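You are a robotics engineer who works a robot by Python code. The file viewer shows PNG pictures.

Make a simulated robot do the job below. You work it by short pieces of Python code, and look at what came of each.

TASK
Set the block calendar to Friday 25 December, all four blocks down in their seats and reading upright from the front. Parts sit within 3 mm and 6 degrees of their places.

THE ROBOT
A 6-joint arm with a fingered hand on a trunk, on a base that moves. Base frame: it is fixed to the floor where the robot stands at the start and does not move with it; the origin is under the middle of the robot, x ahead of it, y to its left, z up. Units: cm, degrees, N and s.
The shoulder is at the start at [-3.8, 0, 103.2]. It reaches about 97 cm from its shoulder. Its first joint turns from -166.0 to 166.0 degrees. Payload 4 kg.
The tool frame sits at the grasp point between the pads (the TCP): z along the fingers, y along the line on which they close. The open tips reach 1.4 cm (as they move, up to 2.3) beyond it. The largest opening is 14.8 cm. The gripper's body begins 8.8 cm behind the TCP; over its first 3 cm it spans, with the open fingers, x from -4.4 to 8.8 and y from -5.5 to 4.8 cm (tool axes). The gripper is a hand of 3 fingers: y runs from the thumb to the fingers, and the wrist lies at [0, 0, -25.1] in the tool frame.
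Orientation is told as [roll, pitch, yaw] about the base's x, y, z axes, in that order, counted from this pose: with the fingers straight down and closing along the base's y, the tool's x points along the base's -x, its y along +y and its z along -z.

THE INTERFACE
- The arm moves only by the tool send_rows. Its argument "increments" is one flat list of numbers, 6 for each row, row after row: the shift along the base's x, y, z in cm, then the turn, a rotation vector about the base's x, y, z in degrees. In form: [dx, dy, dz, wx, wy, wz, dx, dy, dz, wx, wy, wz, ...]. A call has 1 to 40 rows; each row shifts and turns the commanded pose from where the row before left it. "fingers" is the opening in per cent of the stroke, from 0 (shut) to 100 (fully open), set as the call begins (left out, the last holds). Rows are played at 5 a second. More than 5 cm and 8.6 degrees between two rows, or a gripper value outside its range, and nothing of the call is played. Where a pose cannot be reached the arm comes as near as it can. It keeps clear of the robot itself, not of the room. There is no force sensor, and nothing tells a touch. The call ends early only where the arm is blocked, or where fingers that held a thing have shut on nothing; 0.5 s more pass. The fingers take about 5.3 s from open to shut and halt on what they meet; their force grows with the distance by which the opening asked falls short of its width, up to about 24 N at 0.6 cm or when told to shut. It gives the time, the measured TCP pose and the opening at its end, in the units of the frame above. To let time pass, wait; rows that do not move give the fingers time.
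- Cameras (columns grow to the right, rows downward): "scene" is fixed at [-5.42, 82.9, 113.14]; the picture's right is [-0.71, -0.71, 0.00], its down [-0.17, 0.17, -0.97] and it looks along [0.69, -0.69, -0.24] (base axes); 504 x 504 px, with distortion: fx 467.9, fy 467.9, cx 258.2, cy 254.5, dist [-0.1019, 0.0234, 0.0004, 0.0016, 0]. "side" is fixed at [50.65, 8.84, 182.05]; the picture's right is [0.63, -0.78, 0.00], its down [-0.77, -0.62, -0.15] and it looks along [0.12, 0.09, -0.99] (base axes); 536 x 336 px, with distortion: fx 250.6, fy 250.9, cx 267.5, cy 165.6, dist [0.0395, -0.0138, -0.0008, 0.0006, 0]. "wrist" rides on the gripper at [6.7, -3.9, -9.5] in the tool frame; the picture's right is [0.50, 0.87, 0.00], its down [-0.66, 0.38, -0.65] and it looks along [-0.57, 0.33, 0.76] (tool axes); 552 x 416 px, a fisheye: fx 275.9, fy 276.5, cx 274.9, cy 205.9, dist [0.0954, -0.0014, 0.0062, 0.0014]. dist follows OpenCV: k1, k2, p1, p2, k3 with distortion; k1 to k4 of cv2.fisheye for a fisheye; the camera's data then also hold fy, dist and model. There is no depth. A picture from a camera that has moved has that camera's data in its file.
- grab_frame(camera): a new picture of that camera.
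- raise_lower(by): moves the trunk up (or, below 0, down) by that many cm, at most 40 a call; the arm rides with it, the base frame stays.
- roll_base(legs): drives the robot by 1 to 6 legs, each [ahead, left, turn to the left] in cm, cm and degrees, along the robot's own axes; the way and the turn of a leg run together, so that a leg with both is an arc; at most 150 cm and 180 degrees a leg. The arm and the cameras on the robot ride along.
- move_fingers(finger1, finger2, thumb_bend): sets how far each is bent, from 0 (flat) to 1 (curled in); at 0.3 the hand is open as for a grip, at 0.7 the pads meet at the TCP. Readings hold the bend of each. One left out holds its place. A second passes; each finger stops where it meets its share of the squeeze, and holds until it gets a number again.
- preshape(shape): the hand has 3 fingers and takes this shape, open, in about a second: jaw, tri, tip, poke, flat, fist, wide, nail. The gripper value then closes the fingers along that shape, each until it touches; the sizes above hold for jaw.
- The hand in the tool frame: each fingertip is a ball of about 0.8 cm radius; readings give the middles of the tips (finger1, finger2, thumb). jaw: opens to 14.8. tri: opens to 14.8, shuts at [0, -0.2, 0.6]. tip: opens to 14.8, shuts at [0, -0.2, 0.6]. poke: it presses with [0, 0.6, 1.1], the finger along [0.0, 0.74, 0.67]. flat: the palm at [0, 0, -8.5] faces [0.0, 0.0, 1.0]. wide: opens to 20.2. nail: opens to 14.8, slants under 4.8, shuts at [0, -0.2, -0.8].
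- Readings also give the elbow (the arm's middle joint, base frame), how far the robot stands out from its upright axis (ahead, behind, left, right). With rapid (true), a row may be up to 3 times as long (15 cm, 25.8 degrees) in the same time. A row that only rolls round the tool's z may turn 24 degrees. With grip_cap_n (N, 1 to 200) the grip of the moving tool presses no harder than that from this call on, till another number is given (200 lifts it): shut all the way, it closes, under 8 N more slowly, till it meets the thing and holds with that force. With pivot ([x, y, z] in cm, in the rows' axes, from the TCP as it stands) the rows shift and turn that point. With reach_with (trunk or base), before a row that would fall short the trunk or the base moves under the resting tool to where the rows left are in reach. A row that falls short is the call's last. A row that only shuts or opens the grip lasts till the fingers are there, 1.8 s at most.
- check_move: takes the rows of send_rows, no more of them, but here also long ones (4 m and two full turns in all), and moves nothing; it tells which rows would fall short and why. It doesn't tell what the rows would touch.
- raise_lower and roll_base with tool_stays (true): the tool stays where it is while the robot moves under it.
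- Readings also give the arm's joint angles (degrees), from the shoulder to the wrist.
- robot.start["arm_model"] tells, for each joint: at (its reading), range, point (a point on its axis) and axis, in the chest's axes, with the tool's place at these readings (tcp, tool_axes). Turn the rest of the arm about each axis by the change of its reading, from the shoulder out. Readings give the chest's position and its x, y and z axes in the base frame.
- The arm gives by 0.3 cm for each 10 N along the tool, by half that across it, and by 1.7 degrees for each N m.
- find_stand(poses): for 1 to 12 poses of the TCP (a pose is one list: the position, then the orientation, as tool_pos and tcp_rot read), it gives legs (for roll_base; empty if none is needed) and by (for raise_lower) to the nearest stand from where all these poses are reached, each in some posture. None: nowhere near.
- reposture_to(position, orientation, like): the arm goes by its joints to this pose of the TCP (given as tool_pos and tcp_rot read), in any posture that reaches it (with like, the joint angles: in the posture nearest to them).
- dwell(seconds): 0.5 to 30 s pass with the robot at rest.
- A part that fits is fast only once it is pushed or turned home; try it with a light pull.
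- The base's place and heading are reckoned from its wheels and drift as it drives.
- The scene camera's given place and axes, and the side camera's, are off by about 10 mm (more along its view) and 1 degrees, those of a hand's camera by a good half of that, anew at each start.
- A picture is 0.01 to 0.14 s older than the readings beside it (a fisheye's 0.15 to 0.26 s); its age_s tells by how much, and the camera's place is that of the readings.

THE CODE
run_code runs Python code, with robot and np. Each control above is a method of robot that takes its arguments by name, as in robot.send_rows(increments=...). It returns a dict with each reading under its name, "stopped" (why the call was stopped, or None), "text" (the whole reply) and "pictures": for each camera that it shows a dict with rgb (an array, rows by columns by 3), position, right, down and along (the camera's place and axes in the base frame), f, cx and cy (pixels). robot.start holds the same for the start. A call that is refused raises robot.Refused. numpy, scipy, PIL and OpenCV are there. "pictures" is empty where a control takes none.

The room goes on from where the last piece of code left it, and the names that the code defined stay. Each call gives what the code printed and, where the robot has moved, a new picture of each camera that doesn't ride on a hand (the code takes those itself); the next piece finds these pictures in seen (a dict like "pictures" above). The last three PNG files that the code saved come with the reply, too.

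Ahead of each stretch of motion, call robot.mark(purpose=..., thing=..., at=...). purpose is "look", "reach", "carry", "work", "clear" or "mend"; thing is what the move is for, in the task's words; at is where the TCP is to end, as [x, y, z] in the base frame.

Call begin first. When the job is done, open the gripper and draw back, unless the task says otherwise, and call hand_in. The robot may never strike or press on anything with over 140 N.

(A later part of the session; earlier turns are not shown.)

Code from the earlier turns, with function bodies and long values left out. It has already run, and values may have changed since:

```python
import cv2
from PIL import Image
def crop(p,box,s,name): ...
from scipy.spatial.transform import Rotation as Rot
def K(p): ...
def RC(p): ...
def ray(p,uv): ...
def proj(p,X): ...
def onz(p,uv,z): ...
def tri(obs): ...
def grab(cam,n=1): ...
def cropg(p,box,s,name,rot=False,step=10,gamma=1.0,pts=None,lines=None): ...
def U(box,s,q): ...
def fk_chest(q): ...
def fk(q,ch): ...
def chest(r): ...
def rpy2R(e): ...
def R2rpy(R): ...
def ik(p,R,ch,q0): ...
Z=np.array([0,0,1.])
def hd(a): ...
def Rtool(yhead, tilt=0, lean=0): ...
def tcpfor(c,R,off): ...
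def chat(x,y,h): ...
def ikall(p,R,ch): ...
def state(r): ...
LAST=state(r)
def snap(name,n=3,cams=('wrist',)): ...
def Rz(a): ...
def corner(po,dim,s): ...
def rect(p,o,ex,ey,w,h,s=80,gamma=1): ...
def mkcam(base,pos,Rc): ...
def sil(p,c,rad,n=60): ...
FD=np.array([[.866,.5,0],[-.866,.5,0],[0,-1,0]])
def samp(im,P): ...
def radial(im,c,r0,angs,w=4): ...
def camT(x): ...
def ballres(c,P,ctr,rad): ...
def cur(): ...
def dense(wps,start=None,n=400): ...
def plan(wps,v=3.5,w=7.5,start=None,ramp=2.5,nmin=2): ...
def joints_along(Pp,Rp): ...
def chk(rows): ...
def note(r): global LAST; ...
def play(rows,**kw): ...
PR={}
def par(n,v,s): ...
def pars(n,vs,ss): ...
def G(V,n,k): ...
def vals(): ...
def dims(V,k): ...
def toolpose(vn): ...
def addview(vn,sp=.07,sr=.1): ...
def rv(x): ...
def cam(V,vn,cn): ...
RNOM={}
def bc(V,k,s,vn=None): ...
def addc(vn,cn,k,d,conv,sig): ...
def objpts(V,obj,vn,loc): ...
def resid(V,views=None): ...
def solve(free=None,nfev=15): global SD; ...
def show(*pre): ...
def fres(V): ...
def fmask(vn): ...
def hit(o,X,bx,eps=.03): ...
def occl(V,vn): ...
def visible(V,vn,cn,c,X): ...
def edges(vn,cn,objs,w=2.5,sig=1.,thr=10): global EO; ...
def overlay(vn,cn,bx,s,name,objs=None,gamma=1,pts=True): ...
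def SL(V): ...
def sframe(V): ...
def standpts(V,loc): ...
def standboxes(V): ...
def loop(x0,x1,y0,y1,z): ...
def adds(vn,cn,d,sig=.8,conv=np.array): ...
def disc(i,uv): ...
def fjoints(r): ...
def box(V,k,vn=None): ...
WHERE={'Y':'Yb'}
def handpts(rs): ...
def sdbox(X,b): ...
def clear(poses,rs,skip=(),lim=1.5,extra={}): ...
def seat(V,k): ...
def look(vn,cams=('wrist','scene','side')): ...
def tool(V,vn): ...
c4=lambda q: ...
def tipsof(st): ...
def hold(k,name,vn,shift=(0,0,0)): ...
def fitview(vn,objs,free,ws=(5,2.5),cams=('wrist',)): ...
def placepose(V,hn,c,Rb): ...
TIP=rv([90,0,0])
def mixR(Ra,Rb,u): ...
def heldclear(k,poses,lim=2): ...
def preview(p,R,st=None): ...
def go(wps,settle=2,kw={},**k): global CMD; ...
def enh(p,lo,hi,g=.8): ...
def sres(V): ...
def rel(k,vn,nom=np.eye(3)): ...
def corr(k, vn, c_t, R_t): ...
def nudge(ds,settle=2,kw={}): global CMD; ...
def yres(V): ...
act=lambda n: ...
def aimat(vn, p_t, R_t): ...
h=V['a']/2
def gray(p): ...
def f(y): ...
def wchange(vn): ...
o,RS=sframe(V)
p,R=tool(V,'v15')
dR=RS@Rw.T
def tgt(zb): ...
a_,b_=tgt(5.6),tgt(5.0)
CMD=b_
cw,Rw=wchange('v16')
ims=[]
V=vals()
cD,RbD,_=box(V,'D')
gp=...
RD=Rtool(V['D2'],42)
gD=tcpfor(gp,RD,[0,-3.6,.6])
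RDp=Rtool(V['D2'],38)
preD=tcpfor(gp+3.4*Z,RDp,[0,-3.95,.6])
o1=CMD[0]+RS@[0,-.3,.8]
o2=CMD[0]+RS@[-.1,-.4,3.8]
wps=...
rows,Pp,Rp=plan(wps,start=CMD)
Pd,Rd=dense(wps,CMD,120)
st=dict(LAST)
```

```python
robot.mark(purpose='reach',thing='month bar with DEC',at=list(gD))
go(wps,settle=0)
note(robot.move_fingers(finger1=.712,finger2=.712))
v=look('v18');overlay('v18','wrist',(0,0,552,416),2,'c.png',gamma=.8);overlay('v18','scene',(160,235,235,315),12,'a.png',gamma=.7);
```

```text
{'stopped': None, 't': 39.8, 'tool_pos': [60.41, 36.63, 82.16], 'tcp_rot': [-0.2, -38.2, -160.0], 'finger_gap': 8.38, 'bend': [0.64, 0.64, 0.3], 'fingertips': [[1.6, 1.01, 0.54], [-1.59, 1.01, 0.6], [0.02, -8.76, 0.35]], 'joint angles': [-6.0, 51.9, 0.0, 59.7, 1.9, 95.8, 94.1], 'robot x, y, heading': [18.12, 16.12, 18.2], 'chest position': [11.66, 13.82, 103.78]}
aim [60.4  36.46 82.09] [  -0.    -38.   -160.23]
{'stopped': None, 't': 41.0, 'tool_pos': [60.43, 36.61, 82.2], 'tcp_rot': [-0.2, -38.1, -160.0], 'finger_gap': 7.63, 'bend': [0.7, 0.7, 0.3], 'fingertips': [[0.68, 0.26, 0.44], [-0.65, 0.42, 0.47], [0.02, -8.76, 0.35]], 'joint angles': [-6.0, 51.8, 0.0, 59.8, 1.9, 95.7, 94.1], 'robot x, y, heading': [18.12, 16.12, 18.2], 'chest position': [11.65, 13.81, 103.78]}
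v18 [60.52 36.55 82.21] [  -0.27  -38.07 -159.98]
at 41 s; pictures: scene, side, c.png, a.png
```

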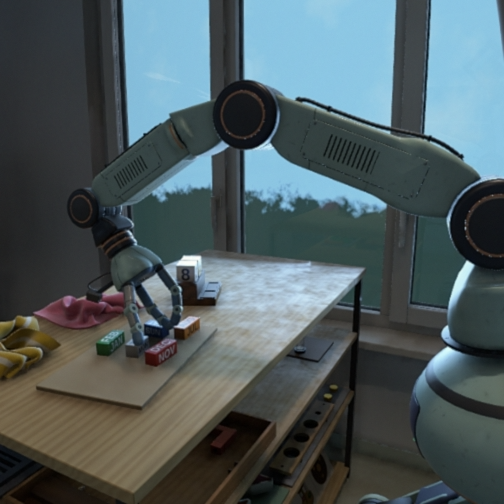

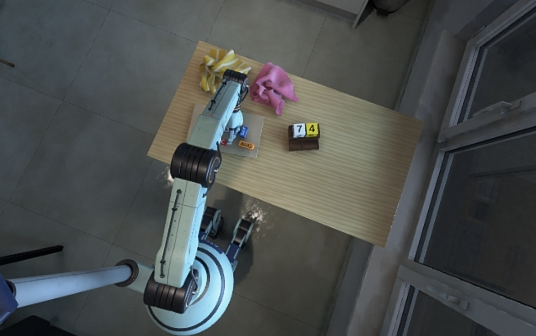

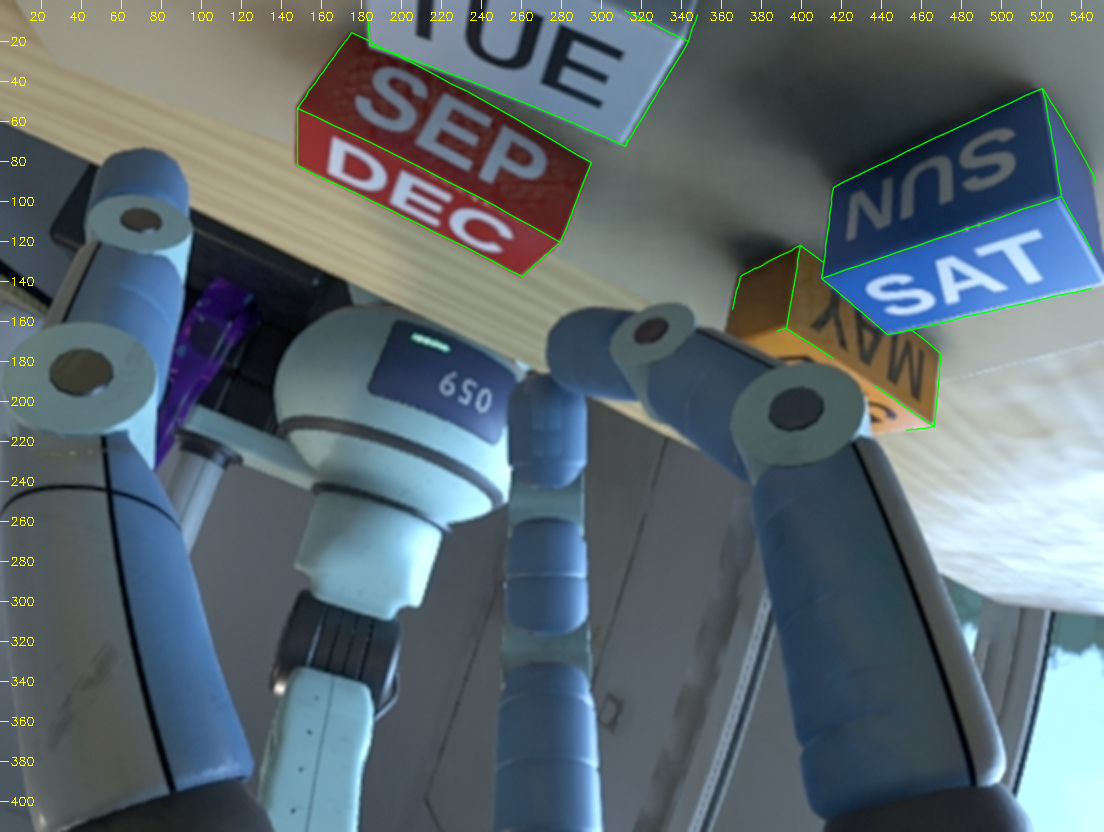

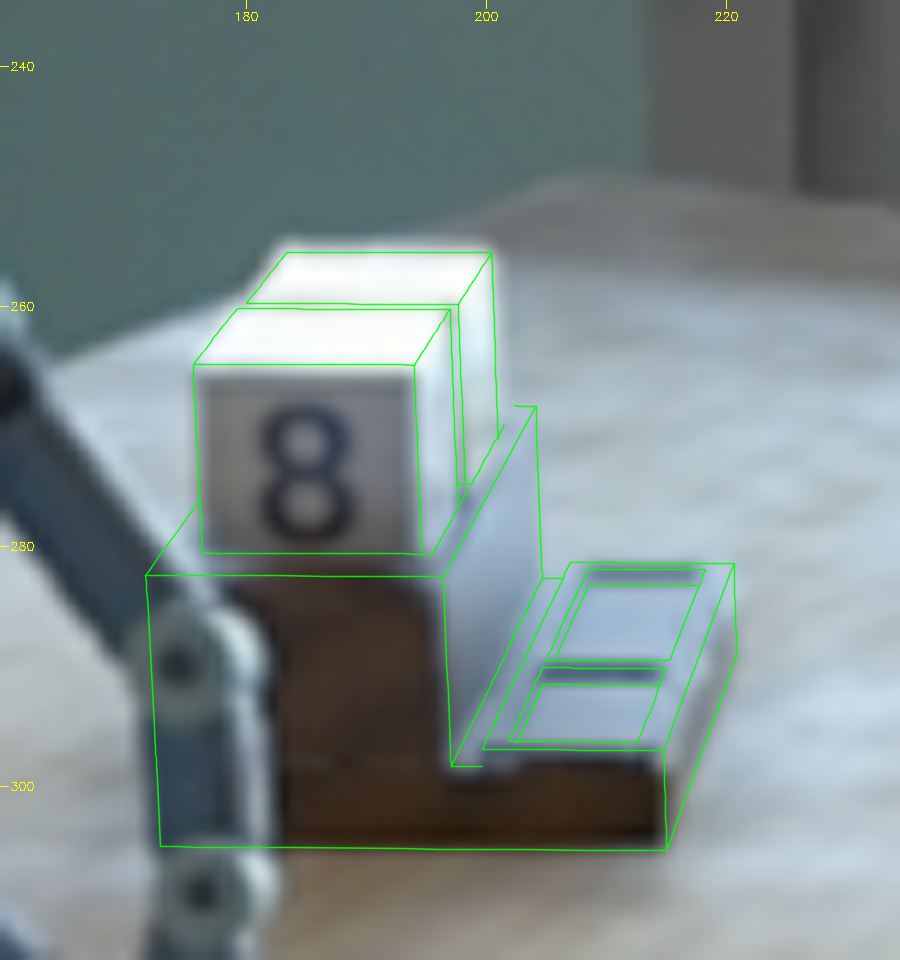

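```python
edges('v18','wrist',['D','T','F','A'],2.5);edges('v17','wrist',['F','A','D'],1.5)
act=lambda n:n[:-1] not in('n_v5','n_v7','n_v8','n_v11') and n!='sz0'
solve(lambda n:n[:-1] in('n_v18','D','T','F','A') or n in('s','Lm','Lw'),nfev=15)
edges('v18','wrist',['D','T','F','A'],1.8)
solve(lambda n:n[:-1] in('n_v18','D','T','F','A') or n in('s','Lm','Lw'),nfev=15)
show('n_v18','D','F','s','Lm','Lw')
overlay('v18','wrist',(130,0,552,230),3,'c.png',gamma=.8)
print('thumb joints',disc(2,U((0,0),2,(141,219))),disc(2,U((0,0),2,(81,372))),'f1',disc(0,U((0,0),2,(651,330))),disc(0,U((0,0),2,(796,409))))
V=vals();cD,RbD,_=box(V,'D');RD=Rtool(V['D2'],42);gp=cD+.40*hd(V['D2']+90)+.27*Z
gD=tcpfor(gp,RD,[0,-3.5,.5]);viaD=tcpfor(gp+1.3*Z,RD,[0,-3.85,.5])
Pd,Rd=dense([(viaD,RD),(gD,RD)],tool(V,'v18'),40);print(clear(list(zip(Pd,Rd.as_matrix())),[.75,.75,8.6]));print(gD,(gD+np.array(LAST['fingertips'])@RD.T-cD)@RbD)
```

```text
rms 0.444 2612
rms 0.44 2618
n_v18 [ 0.01 -0.    0.01 -0.07 -0.05 -0.02] +- [0.01 0.01 0.01 0.08 0.08 0.07]
D [ 58.34  39.92 -70.94] +- [0.01 0.02 0.38]
F [67.64 34.57 18.8 ] +- [0.01 0.01 0.27]
s [2.32] +- [0.01]
Lm [6.08] +- [0.01]
Lw [4.37] +- [0.01]
thumb joints [ 7.59 -1.73] [ 6.49 -4.76] f1 [ 2.61 -1.1 ] [ 4.12 -3.96]
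{'D:f1.2t': (-0.05, 39), 'D:f2.2t': (-0.05, 39), 'D:th.2': (0.36, 36), 'F:f1.0': (0.24, 35), 'board:f1.1': (0.02, 39), 'board:th.2t': (0.48, 39), 'E:cam': (0.83, 39), 'table:f1.1': (0.81, 39), 'board:f2.2t': (0.91, 39), 'table:th.2t': (1.26, 39)}
[60.18 36.85 78.58] [[ 3.76  0.95 -0.14]
 [ 3.92 -0.06  0.73]
 [-5.26  0.52  0.37]]
at 41 s; pictures: c.png
```

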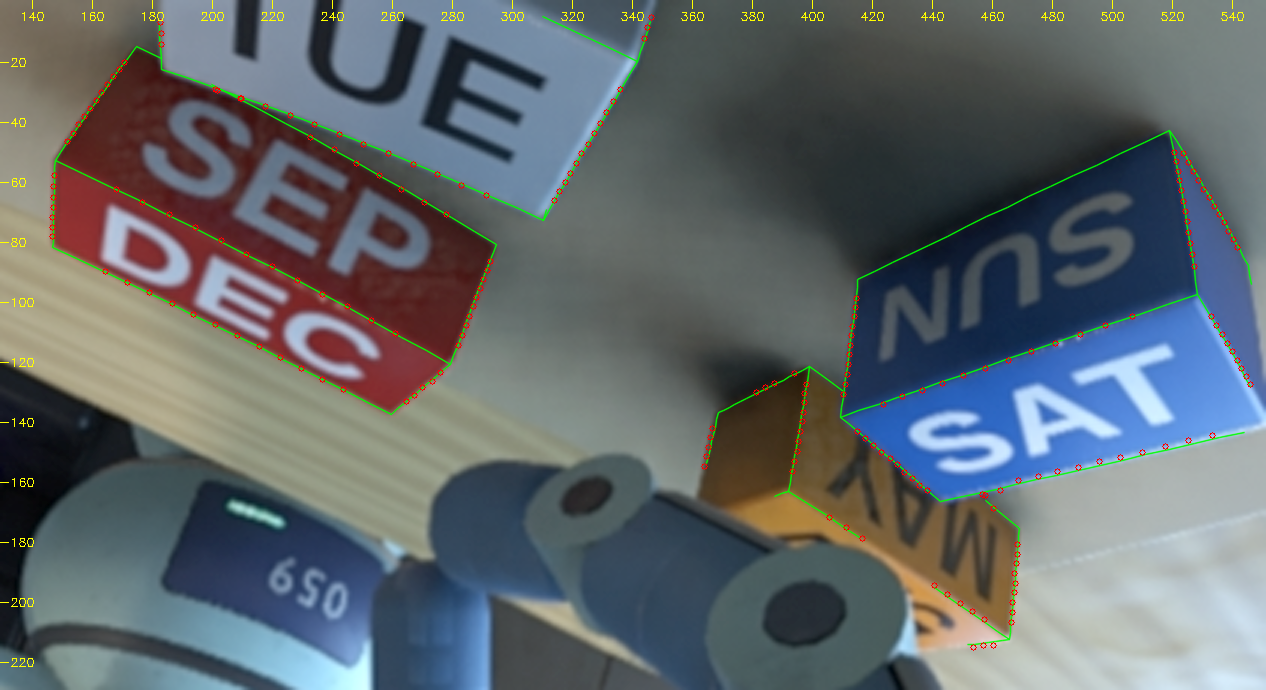

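```python
gp=cD+.30*hd(V['D2']+90)+.30*Z
gD=tcpfor(gp,RD,[0,-3.55,.5]);viaD=tcpfor(gp+1.3*Z,RD,[0,-3.85,.5])
robot.mark(purpose='reach',thing='month bar with DEC',at=list(gD))
go([aimat('v18',viaD,RD),aimat('v18',gD,RD)],v=1.2,w=3,settle=3,kw=dict(grip_cap_n=8))
v=look('v19');overlay('v19','wrist',(0,0,552,416),2,'b.png',gamma=.8)
fitview('v19',['D','T','A','F'],['n_v19'],(5,2.5));show('n_v19')
p,R=tool(vals(),'v19');print(p,gD,(p+np.array(LAST['fingertips'])@R.T-cD)@RbD)
overlay('v19','wrist',(0,0,552,416),2,'c.png',gamma=.8);overlay('v19','scene',(80,280,210,380),9,'a.png',gamma=.7);
```

```text
{'stopped': None, 't': 42.9, 'tool_pos': [59.91, 36.64, 78.52], 'tcp_rot': [-0.1, -41.6, -161.1], 'finger_gap': 7.6, 'bend': [0.71, 0.7, 0.3], 'fingertips': [[0.68, 0.26, 0.44], [-0.65, 0.42, 0.47], [0.02, -8.76, 0.35]], 'joint angles': [-5.8, 57.8, 0.0, 55.6, 2.6, 97.4, 94.8], 'robot x, y, heading': [18.12, 16.12, 18.2], 'chest position': [11.65, 13.81, 103.78]}
aim [59.96 36.69 78.49] [   0.    -42.   -160.94]
v19 [60.   36.53 78.54] [  -0.08  -41.62 -161.08]
rms 0.455 2692
rms 0.446 2686
n_v19 [ 0.07  0.04 -0.05  0.1   0.05 -0.02] +- [0.02 0.01 0.01 0.06 0.07 0.09]
[60.07 36.56 78.49] [60.1  36.77 78.61] [[ 4.    0.76 -0.24]
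 [ 4.16 -0.26  0.62]
 [-5.02  0.36  0.3 ]]
at 43 s; pictures: scene, side, b.png, c.png, a.png
```

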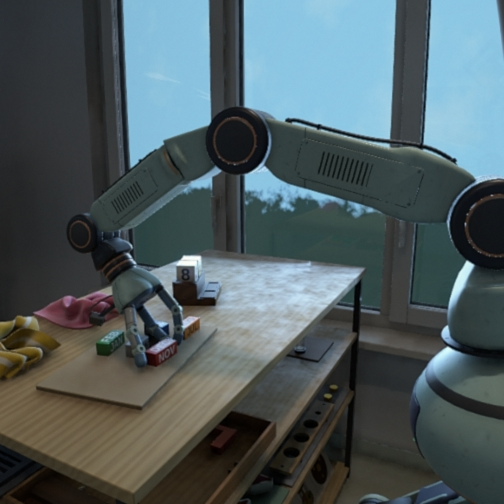

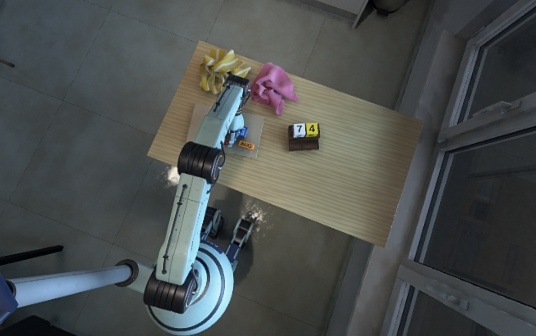

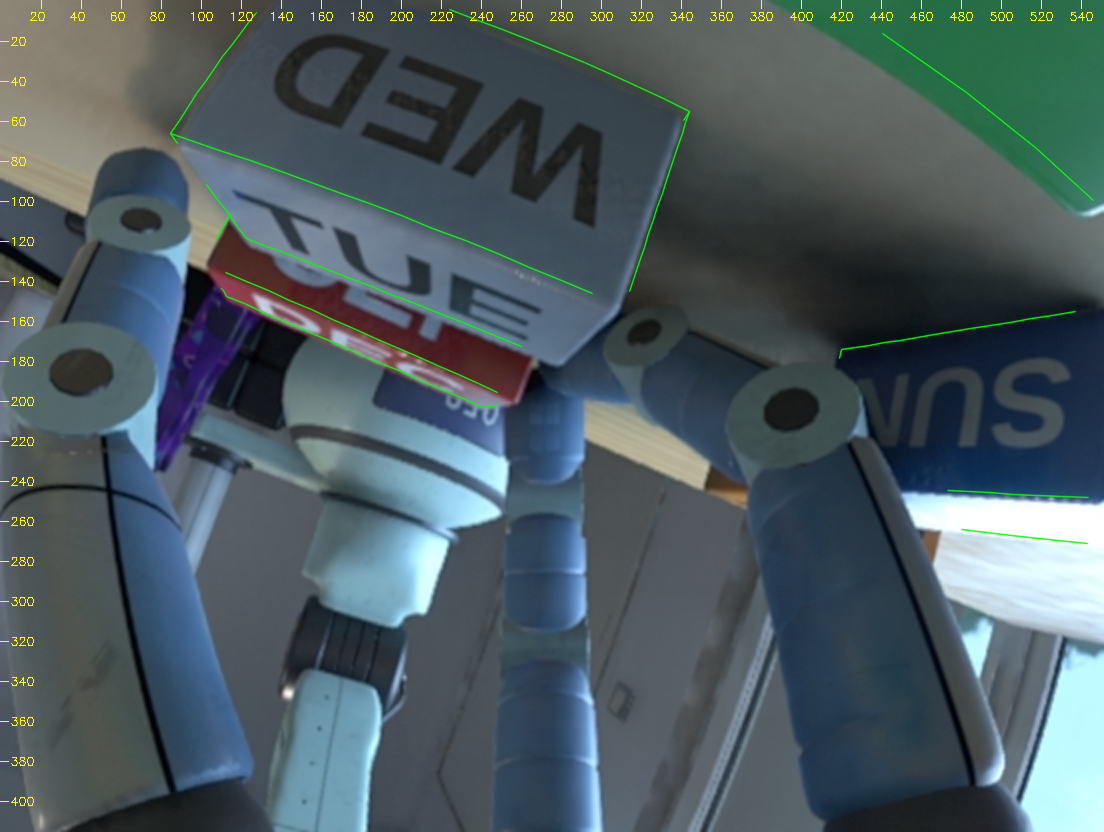

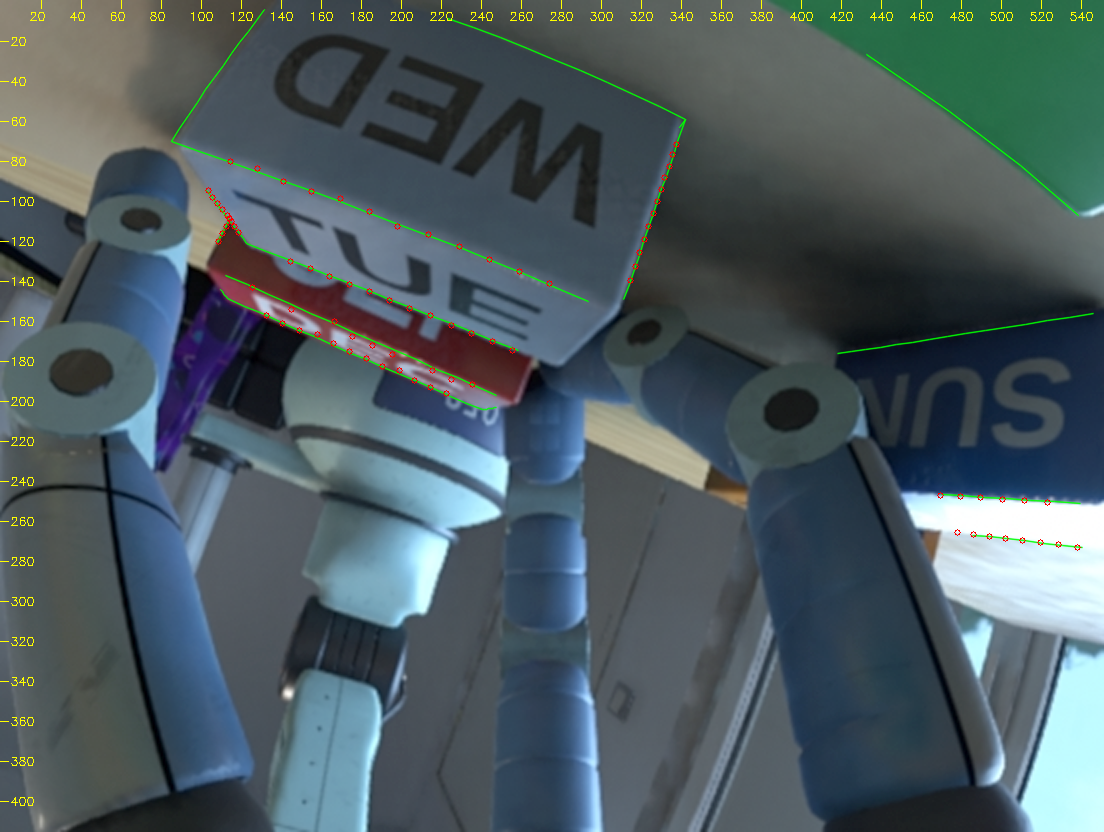

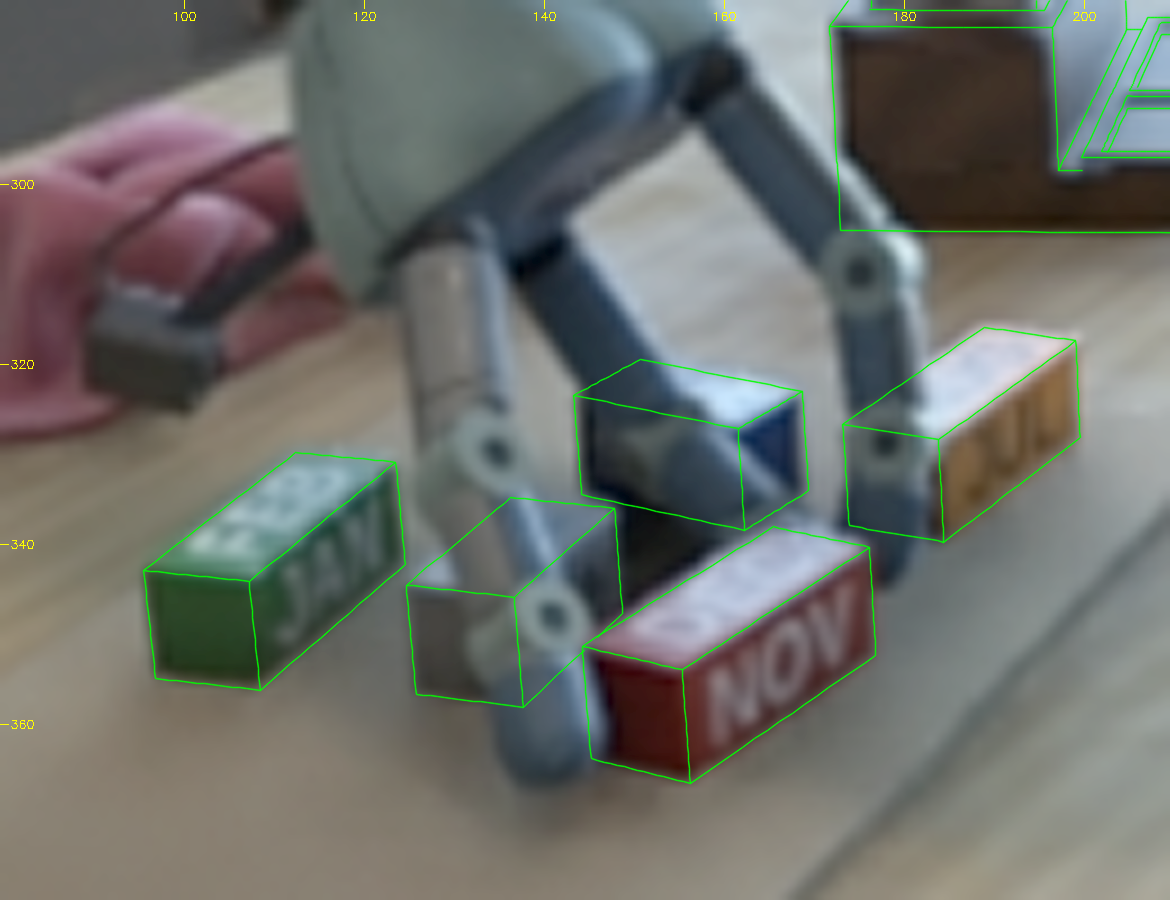

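```python
note(robot.move_fingers(finger1=.712,finger2=.712,thumb_bend=.47))
v=look('v20');overlay('v20','wrist',(0,0,552,416),2,'c.png',gamma=.8);overlay('v20','scene',(80,280,210,380),9,'a.png',gamma=.7);
```

```text
{'stopped': None, 't': 44.2, 'tool_pos': [59.91, 36.64, 78.53], 'tcp_rot': [-0.1, -41.6, -161.1], 'finger_gap': 6.74, 'bend': [0.7, 0.7, 0.33], 'fingertips': [[0.68, 0.26, 0.44], [-0.65, 0.42, 0.47], [-0.02, -7.94, 0.73]], 'joint angles': [-5.8, 57.8, 0.0, 55.6, 2.6, 97.4, 94.8], 'robot x, y, heading': [18.12, 16.12, 18.2], 'chest position': [11.65, 13.81, 103.78]}
v20 [60.   36.53 78.55] [  -0.08  -41.62 -161.08]
at 44 s; pictures: scene, side, c.png, a.png
```

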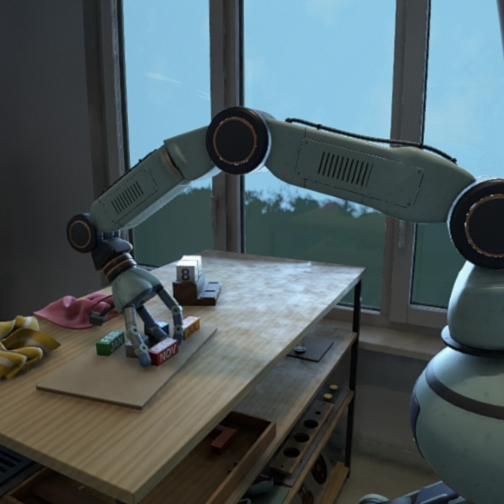

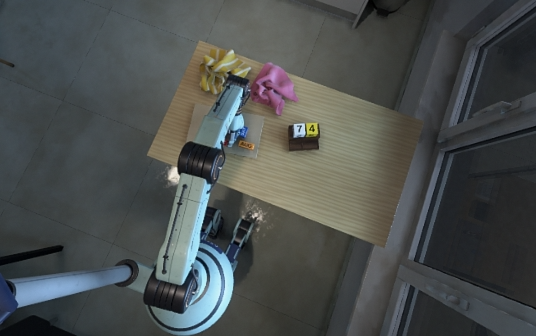

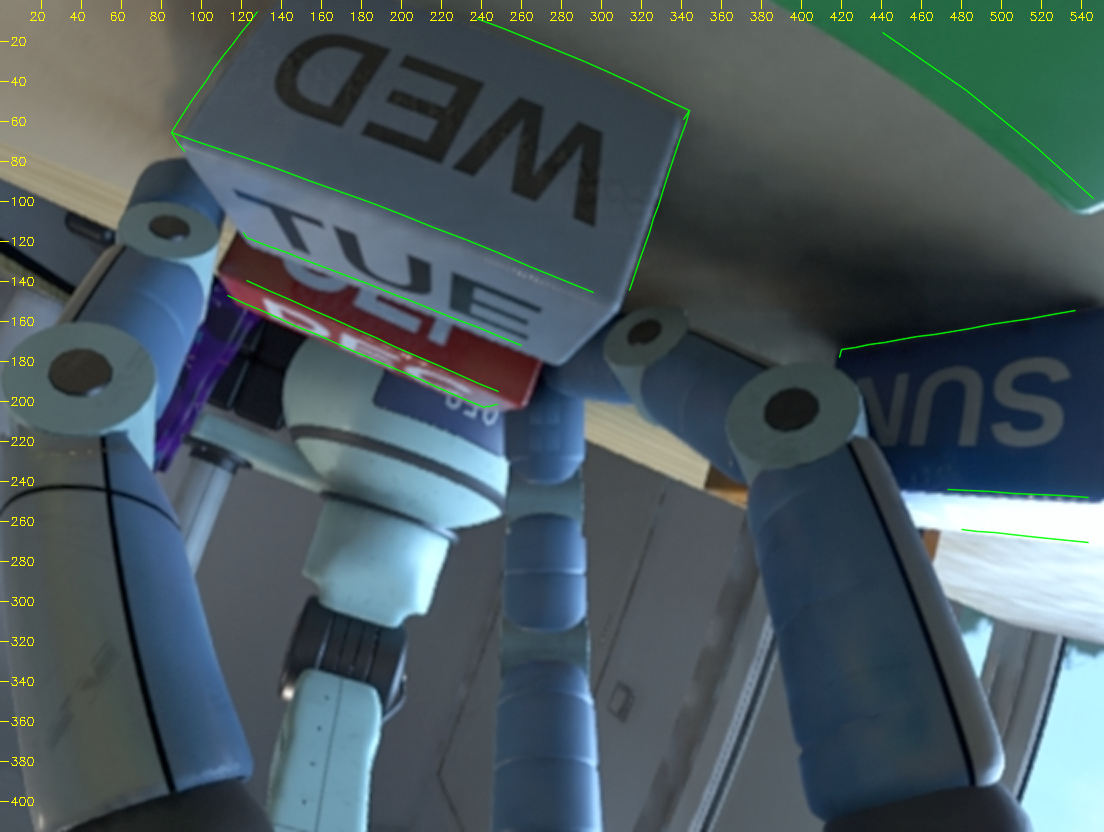

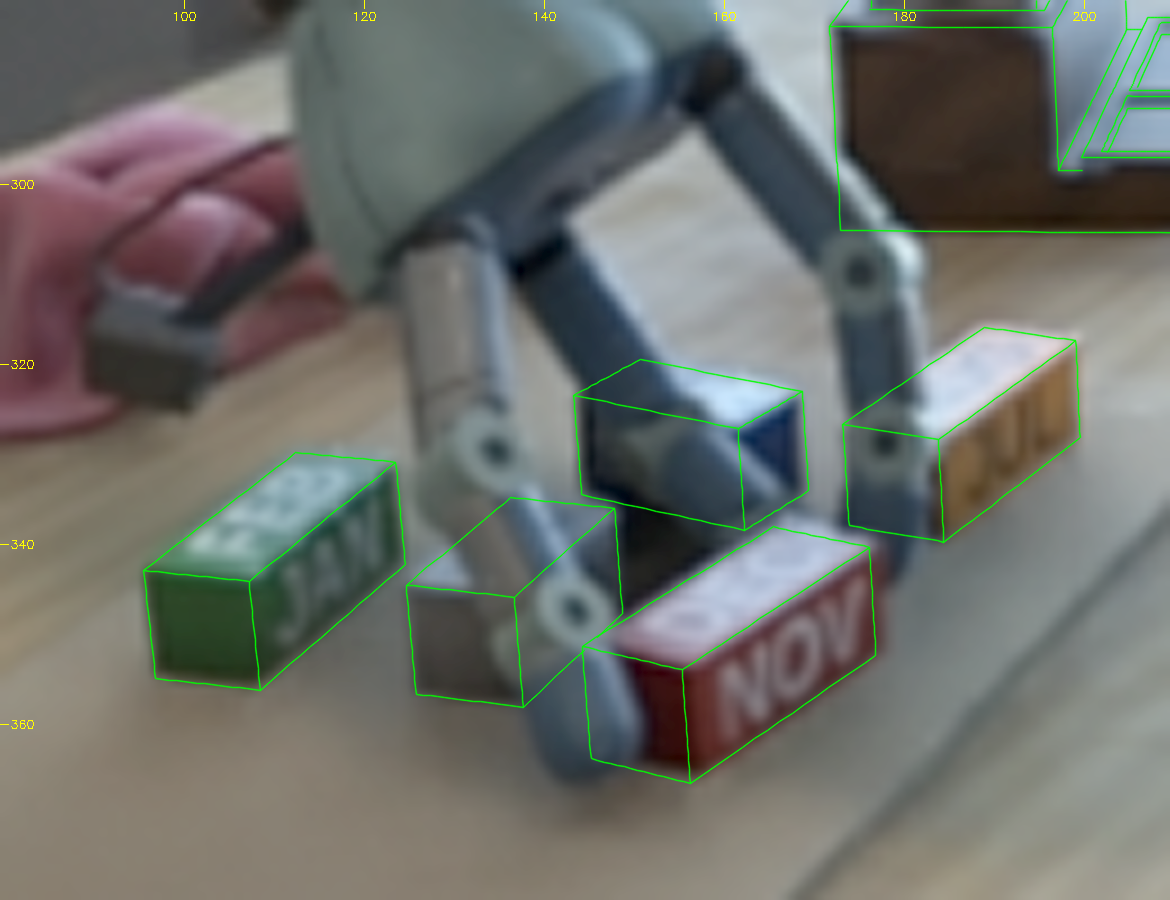

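```python
note(robot.dwell(seconds=1))
v=look('v20');overlay('v20','wrist',(0,0,552,416),2,'c.png',gamma=.8);cropg(v['scene'],(110,290,200,380),11,'a.png',gamma=.7);
```

```text
{'stopped': None, 't': 45.2, 'tool_pos': [59.92, 36.65, 78.56], 'tcp_rot': [-0.1, -41.6, -161.1], 'finger_gap': 6.19, 'bend': [0.7, 0.69, 0.46], 'fingertips': [[0.59, 0.56, 0.67], [-0.71, 0.48, 0.55], [0.03, -7.24, 0.82]], 'joint angles': [-5.8, 57.8, 0.0, 55.6, 2.6, 97.5, 94.8], 'robot x, y, heading': [18.12, 16.12, 18.2], 'chest position': [11.65, 13.81, 103.78]}
v20 [60.01 36.54 78.58] [  -0.08  -41.62 -161.08]
at 45 s; pictures: scene, side, c.png, a.png
```

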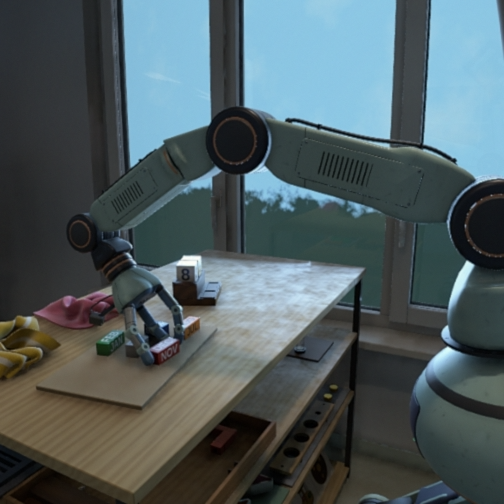

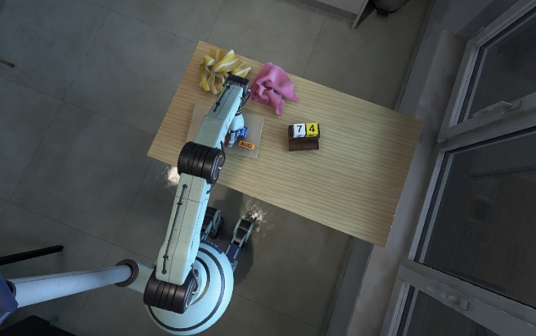

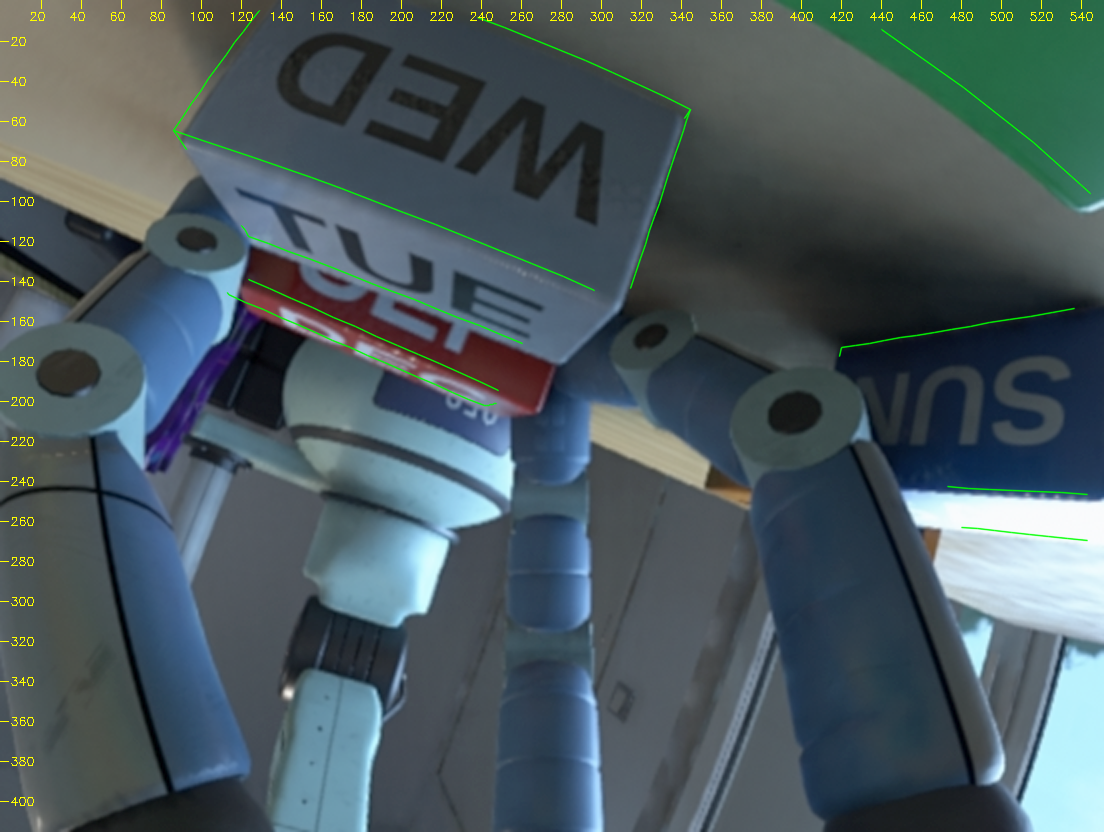

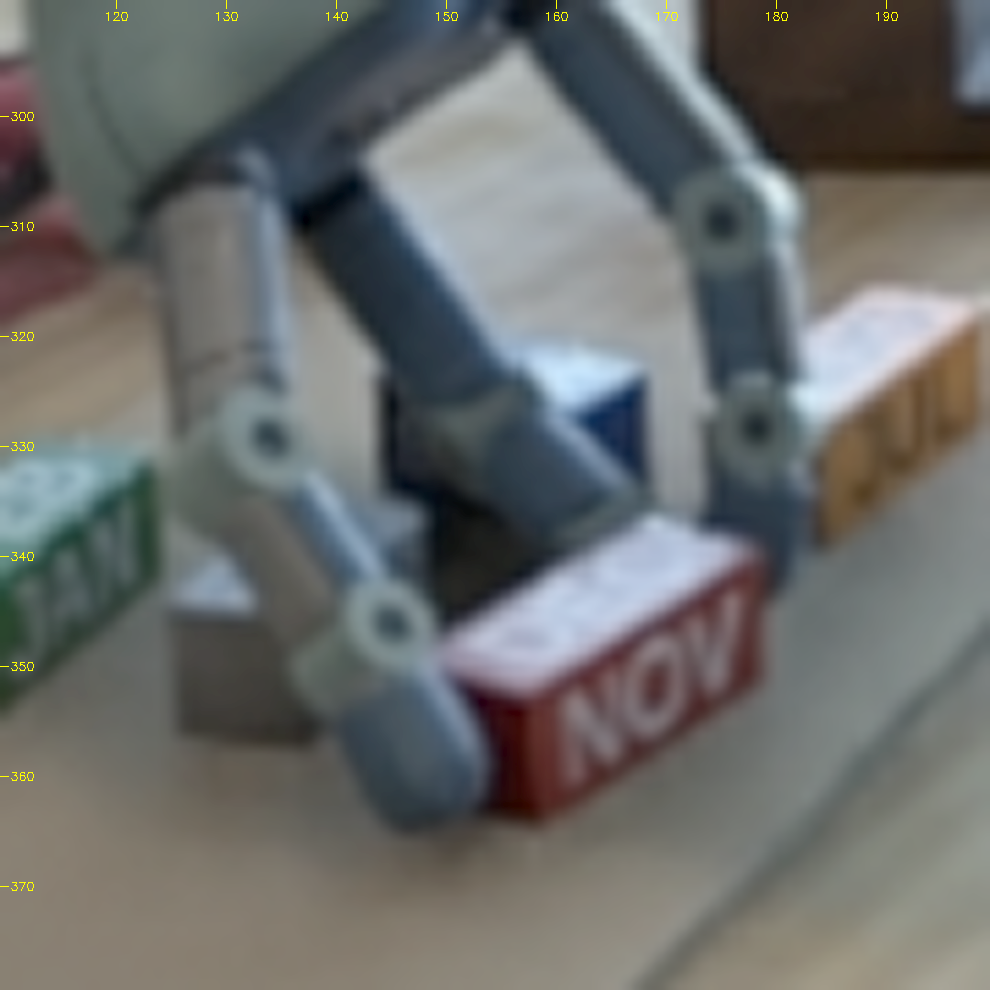

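```python
for i in range(6): PR[f'n_v20{i}'][0]=PR[f'n_v19{i}'][0]
hold('D','h_D','v20',(0,.75,0))
V=vals();o,RS=sframe(V);pD,RDp=placepose(V,'h_D',seat(V,'D'),RS@TIP)
robot.mark(purpose='carry',thing='month bar with DEC',at=list(pD))
go([(CMD[0]+4*Z,CMD[1])],v=1.5,settle=1)
v=look('v21');overlay('v21','wrist',(0,0,552,416),2,'c.png',gamma=.8);cropg(v['wrist'],(80,70,320,230),5,'b.png',gamma=.7);overlay('v21','scene',(110,270,200,380),9,'a.png',gamma=.7);
```

```text
{'stopped': None, 't': 46.6, 'tool_pos': [59.87, 36.74, 82.6], 'tcp_rot': [-0.1, -41.6, -161.1], 'finger_gap': 6.2, 'bend': [0.7, 0.7, 0.46], 'fingertips': [[0.77, 0.41, 0.64], [-0.73, 0.41, 0.51], [0.03, -7.24, 0.82]], 'joint angles': [-6.0, 53.7, 0.0, 56.8, 2.7, 100.2, 95.1], 'robot x, y, heading': [18.12, 16.12, 18.2], 'chest position': [11.65, 13.81, 103.78]}
aim [59.96 36.69 82.49] [   0.    -42.   -160.94]
v21 [59.93 36.66 82.62] [  -0.11  -41.57 -161.09]
at 47 s; pictures: scene, side, c.png, b.png, a.png
```

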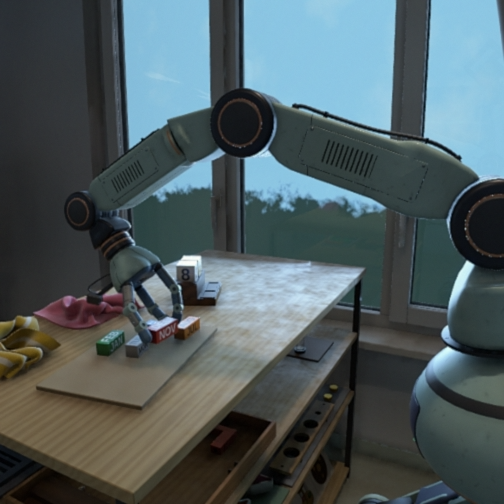

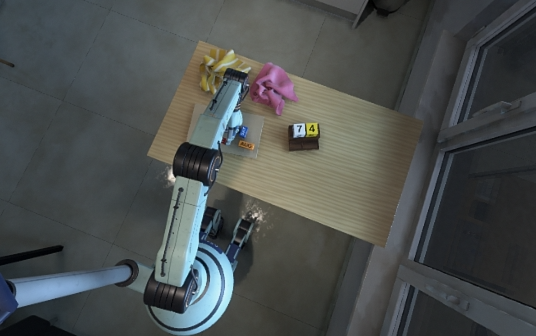

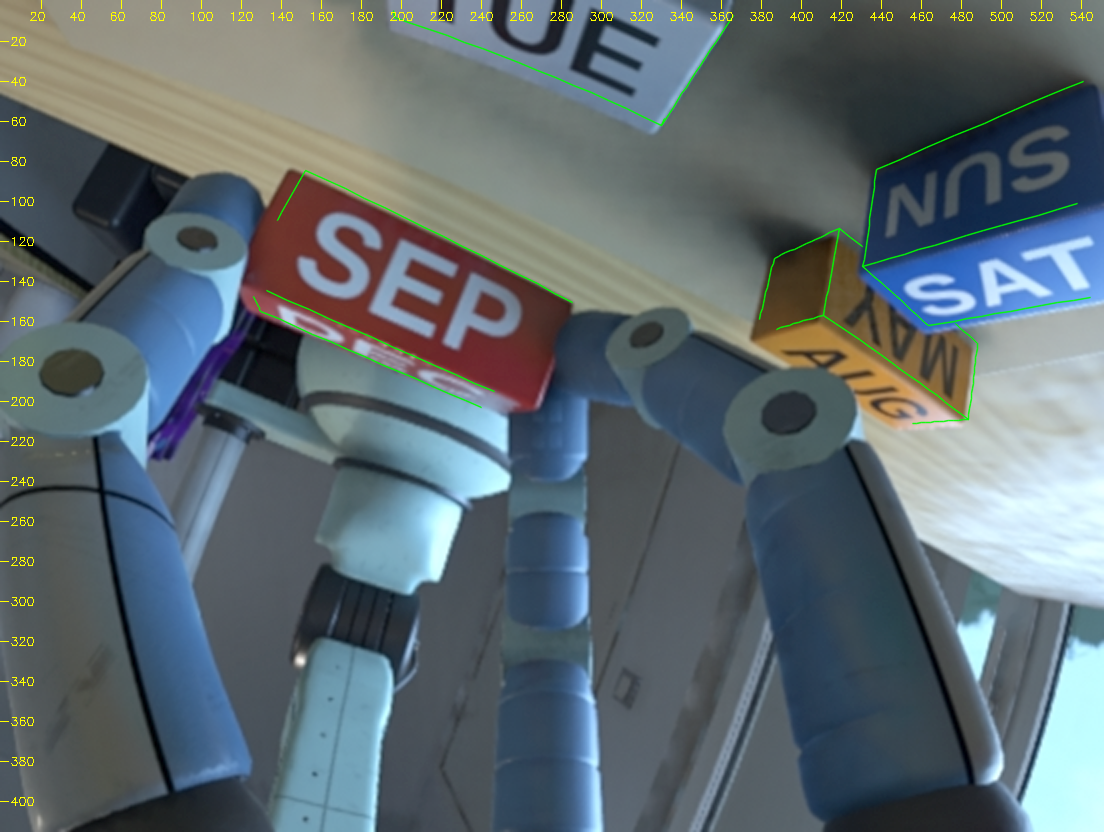

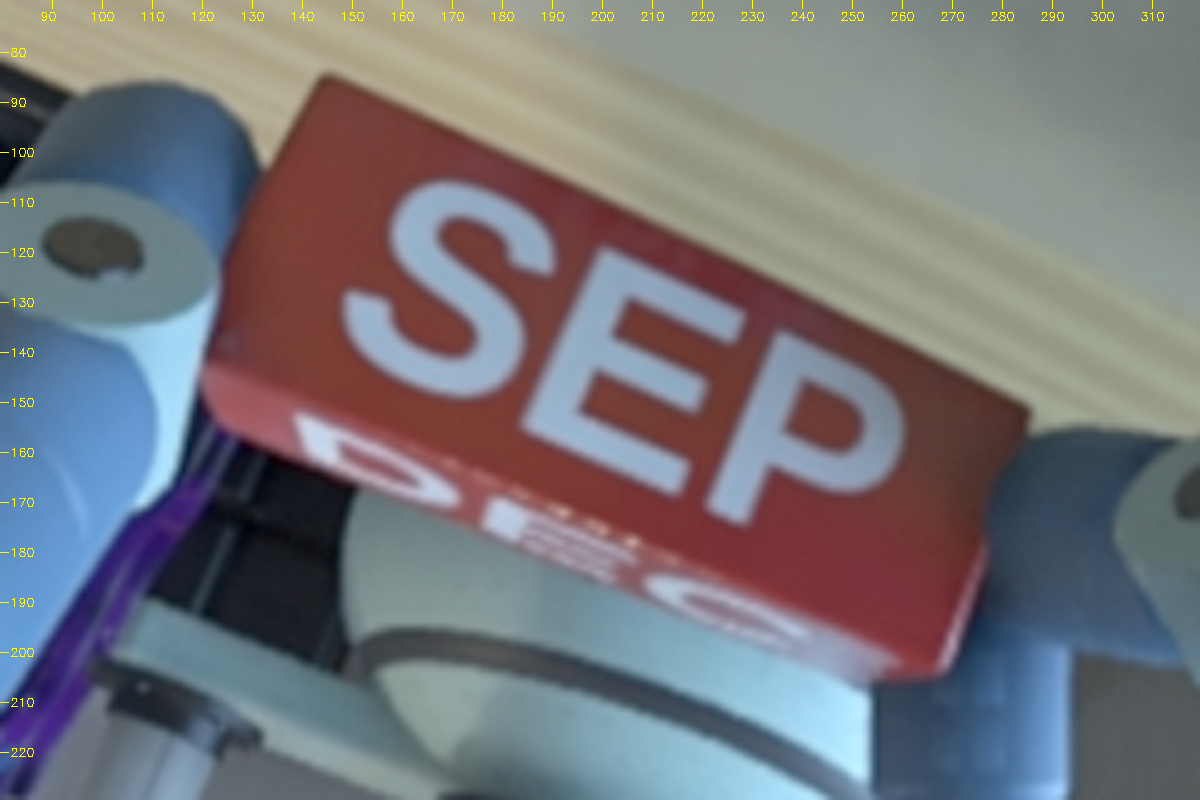

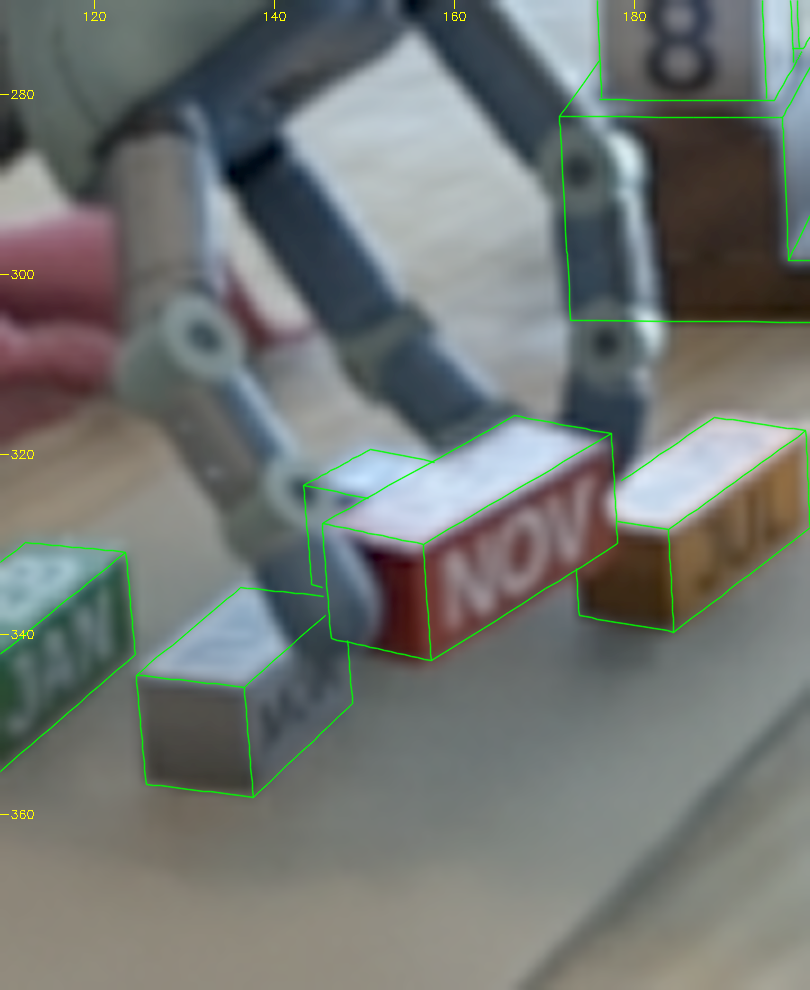

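```python
addc('v21','wrist','D',{(-1,1,-1):(322,68),(1,1,-1):(1036,408),(1,1,1):(942,682),(-1,1,1):(190,362),(-1,-1,1):(213,421),(1,-1,1):(862,684)},lambda q:U((80,70),5,q),1.)
solve(lambda n:n[:-1]=='h_D');fitview('v21',['D'],['h_D'],(2,1.5));show('h_D')
overlay('v21','wrist',(80,70,320,230),5,'b.png',gamma=.7,objs=['D'])
V=vals();pD,RDp=placepose(V,'h_D',seat(V,'D'),RS@TIP);print(pD,R2rpy(RDp))
print('tips over seat floor',(pD+np.array(LAST['fingertips'])@RDp.T-o)@RS-[0,0,V['sz0']])
hov=pD+RS@[0,-.1,1.1]
wps=[(np.r_[((CMD[0]+hov)/2)[:2]+[-2.2,-1.6],85],mixR(CMD[1],RDp,.52)),(hov+RS@[-2,-1.5,2.6],mixR(CMD[1],RDp,.97)),(hov+RS@[-.15,-.2,.9],RDp),(hov,RDp)]
rows,Pp,Rp=plan(wps,start=CMD);print(np.c_[Pp,joints_along(Pp,Rp)])
Pd,Rd=dense(wps,CMD,100);ps=list(zip(Pd,Rd.as_matrix()))
print(clear(ps,[.85,.85,7.1],skip='D',lim=2.5),heldclear('D',ps),'\n',clear([(pD,RDp)],[.85,.85,7.1],skip='D'))
Image.fromarray(preview(hov,RDp)).save('a.png')
```

```text
rms 0.447 2698
rms 0.446 2731
rms 0.446 2730
h_D [-0.   -3.22  0.74  2.37  2.55  0.32] +- [0.03 0.02 0.04 1.03 0.47 0.71]
[82.5   6.32 79.47] [   2.35   45.81 -137.51]
tips over seat floor [[ 6.19  2.21  1.89]
 [ 6.19  1.07  0.91]
 [-1.44  2.    1.02]]
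[[ 59.96  36.69  82.49  -5.93  54.55   0.    55.61   2.58 101.1   94.94   0.  ]
 [ 60.3   35.86  82.71  -5.38  52.39   0.    58.64   1.69  98.14  93.85   0.  ]
 [ 61.11  34.02  83.17  -4.04  47.9    0.    64.84  -0.06  91.66  91.47   0.  ]
 [ 62.3   31.48  83.74  -1.91  42.36   0.    72.4   -1.92  82.89  88.11   0.  ]
 [ 63.57  28.97  84.2    0.58  37.52   0.    79.02  -3.07  74.25  84.43   0.  ]
 [ 64.91  26.5   84.56   3.46  33.39   0.    84.84  -3.31  65.65  80.11   0.  ]
 [ 66.33  24.07  84.82   6.78  30.03   0.    89.89  -2.32  57.12  74.73   0.  ]
 [ 67.81  21.67  84.97  10.52  27.52   0.    94.13   0.51  48.82  67.65   0.  ]
 [ 69.36  19.31  85.    14.64  25.99   0.    97.52   6.1   41.08  57.92   0.  ]
 [ 70.92  16.96  84.92  19.08  25.48   0.   100.02  15.78  34.57  44.22   0.  ]
 [ 72.51  14.62  84.77  23.72  26.09   0.   101.45  30.37  30.46  25.73   0.  ]
 [ 74.17  12.3   84.54  28.34  27.91   0.   101.56  47.79  29.94   4.68   0.  ]
 [ 75.97  10.03  84.22  32.71  30.98   0.   100.08  63.13  33.06 -13.86   0.  ]
 [ 78.09   7.87  83.73  36.52  35.45   0.    96.54  73.67  38.58 -26.82   0.  ]
 [ 80.81   6.49  82.76  38.47  41.12   0.    90.45  78.87  43.5  -32.55   0.  ]
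 [ 82.24   6.23  81.33  38.46  44.65   0.    86.8   80.31  44.5  -33.71   0.  ]
 [ 82.42   6.25  80.57  38.3   45.64   0.    86.2   80.8   44.31 -34.24   0.  ]]
{'A:f1.2t': (2.49, 8), 'stand:f1.2t': (1.23, 99), 'stand:th.2t': (1.02, 99), 'stand:f2.2': (0.69, 99), 'Y:f1.2t': (2.26, 99), 'W:th.2t': (2.37, 97)} {'Y': (1.86, 99), 'W': (1.95, 99), 'stand': (0.74, 99)} 
 {'stand:f1.2t': (0.65, 0), 'stand:f2.2t': (-0.4, 0), 'stand:th.2t': (-0.06, 0)}
at 47 s; pictures: b.png, a.png
```

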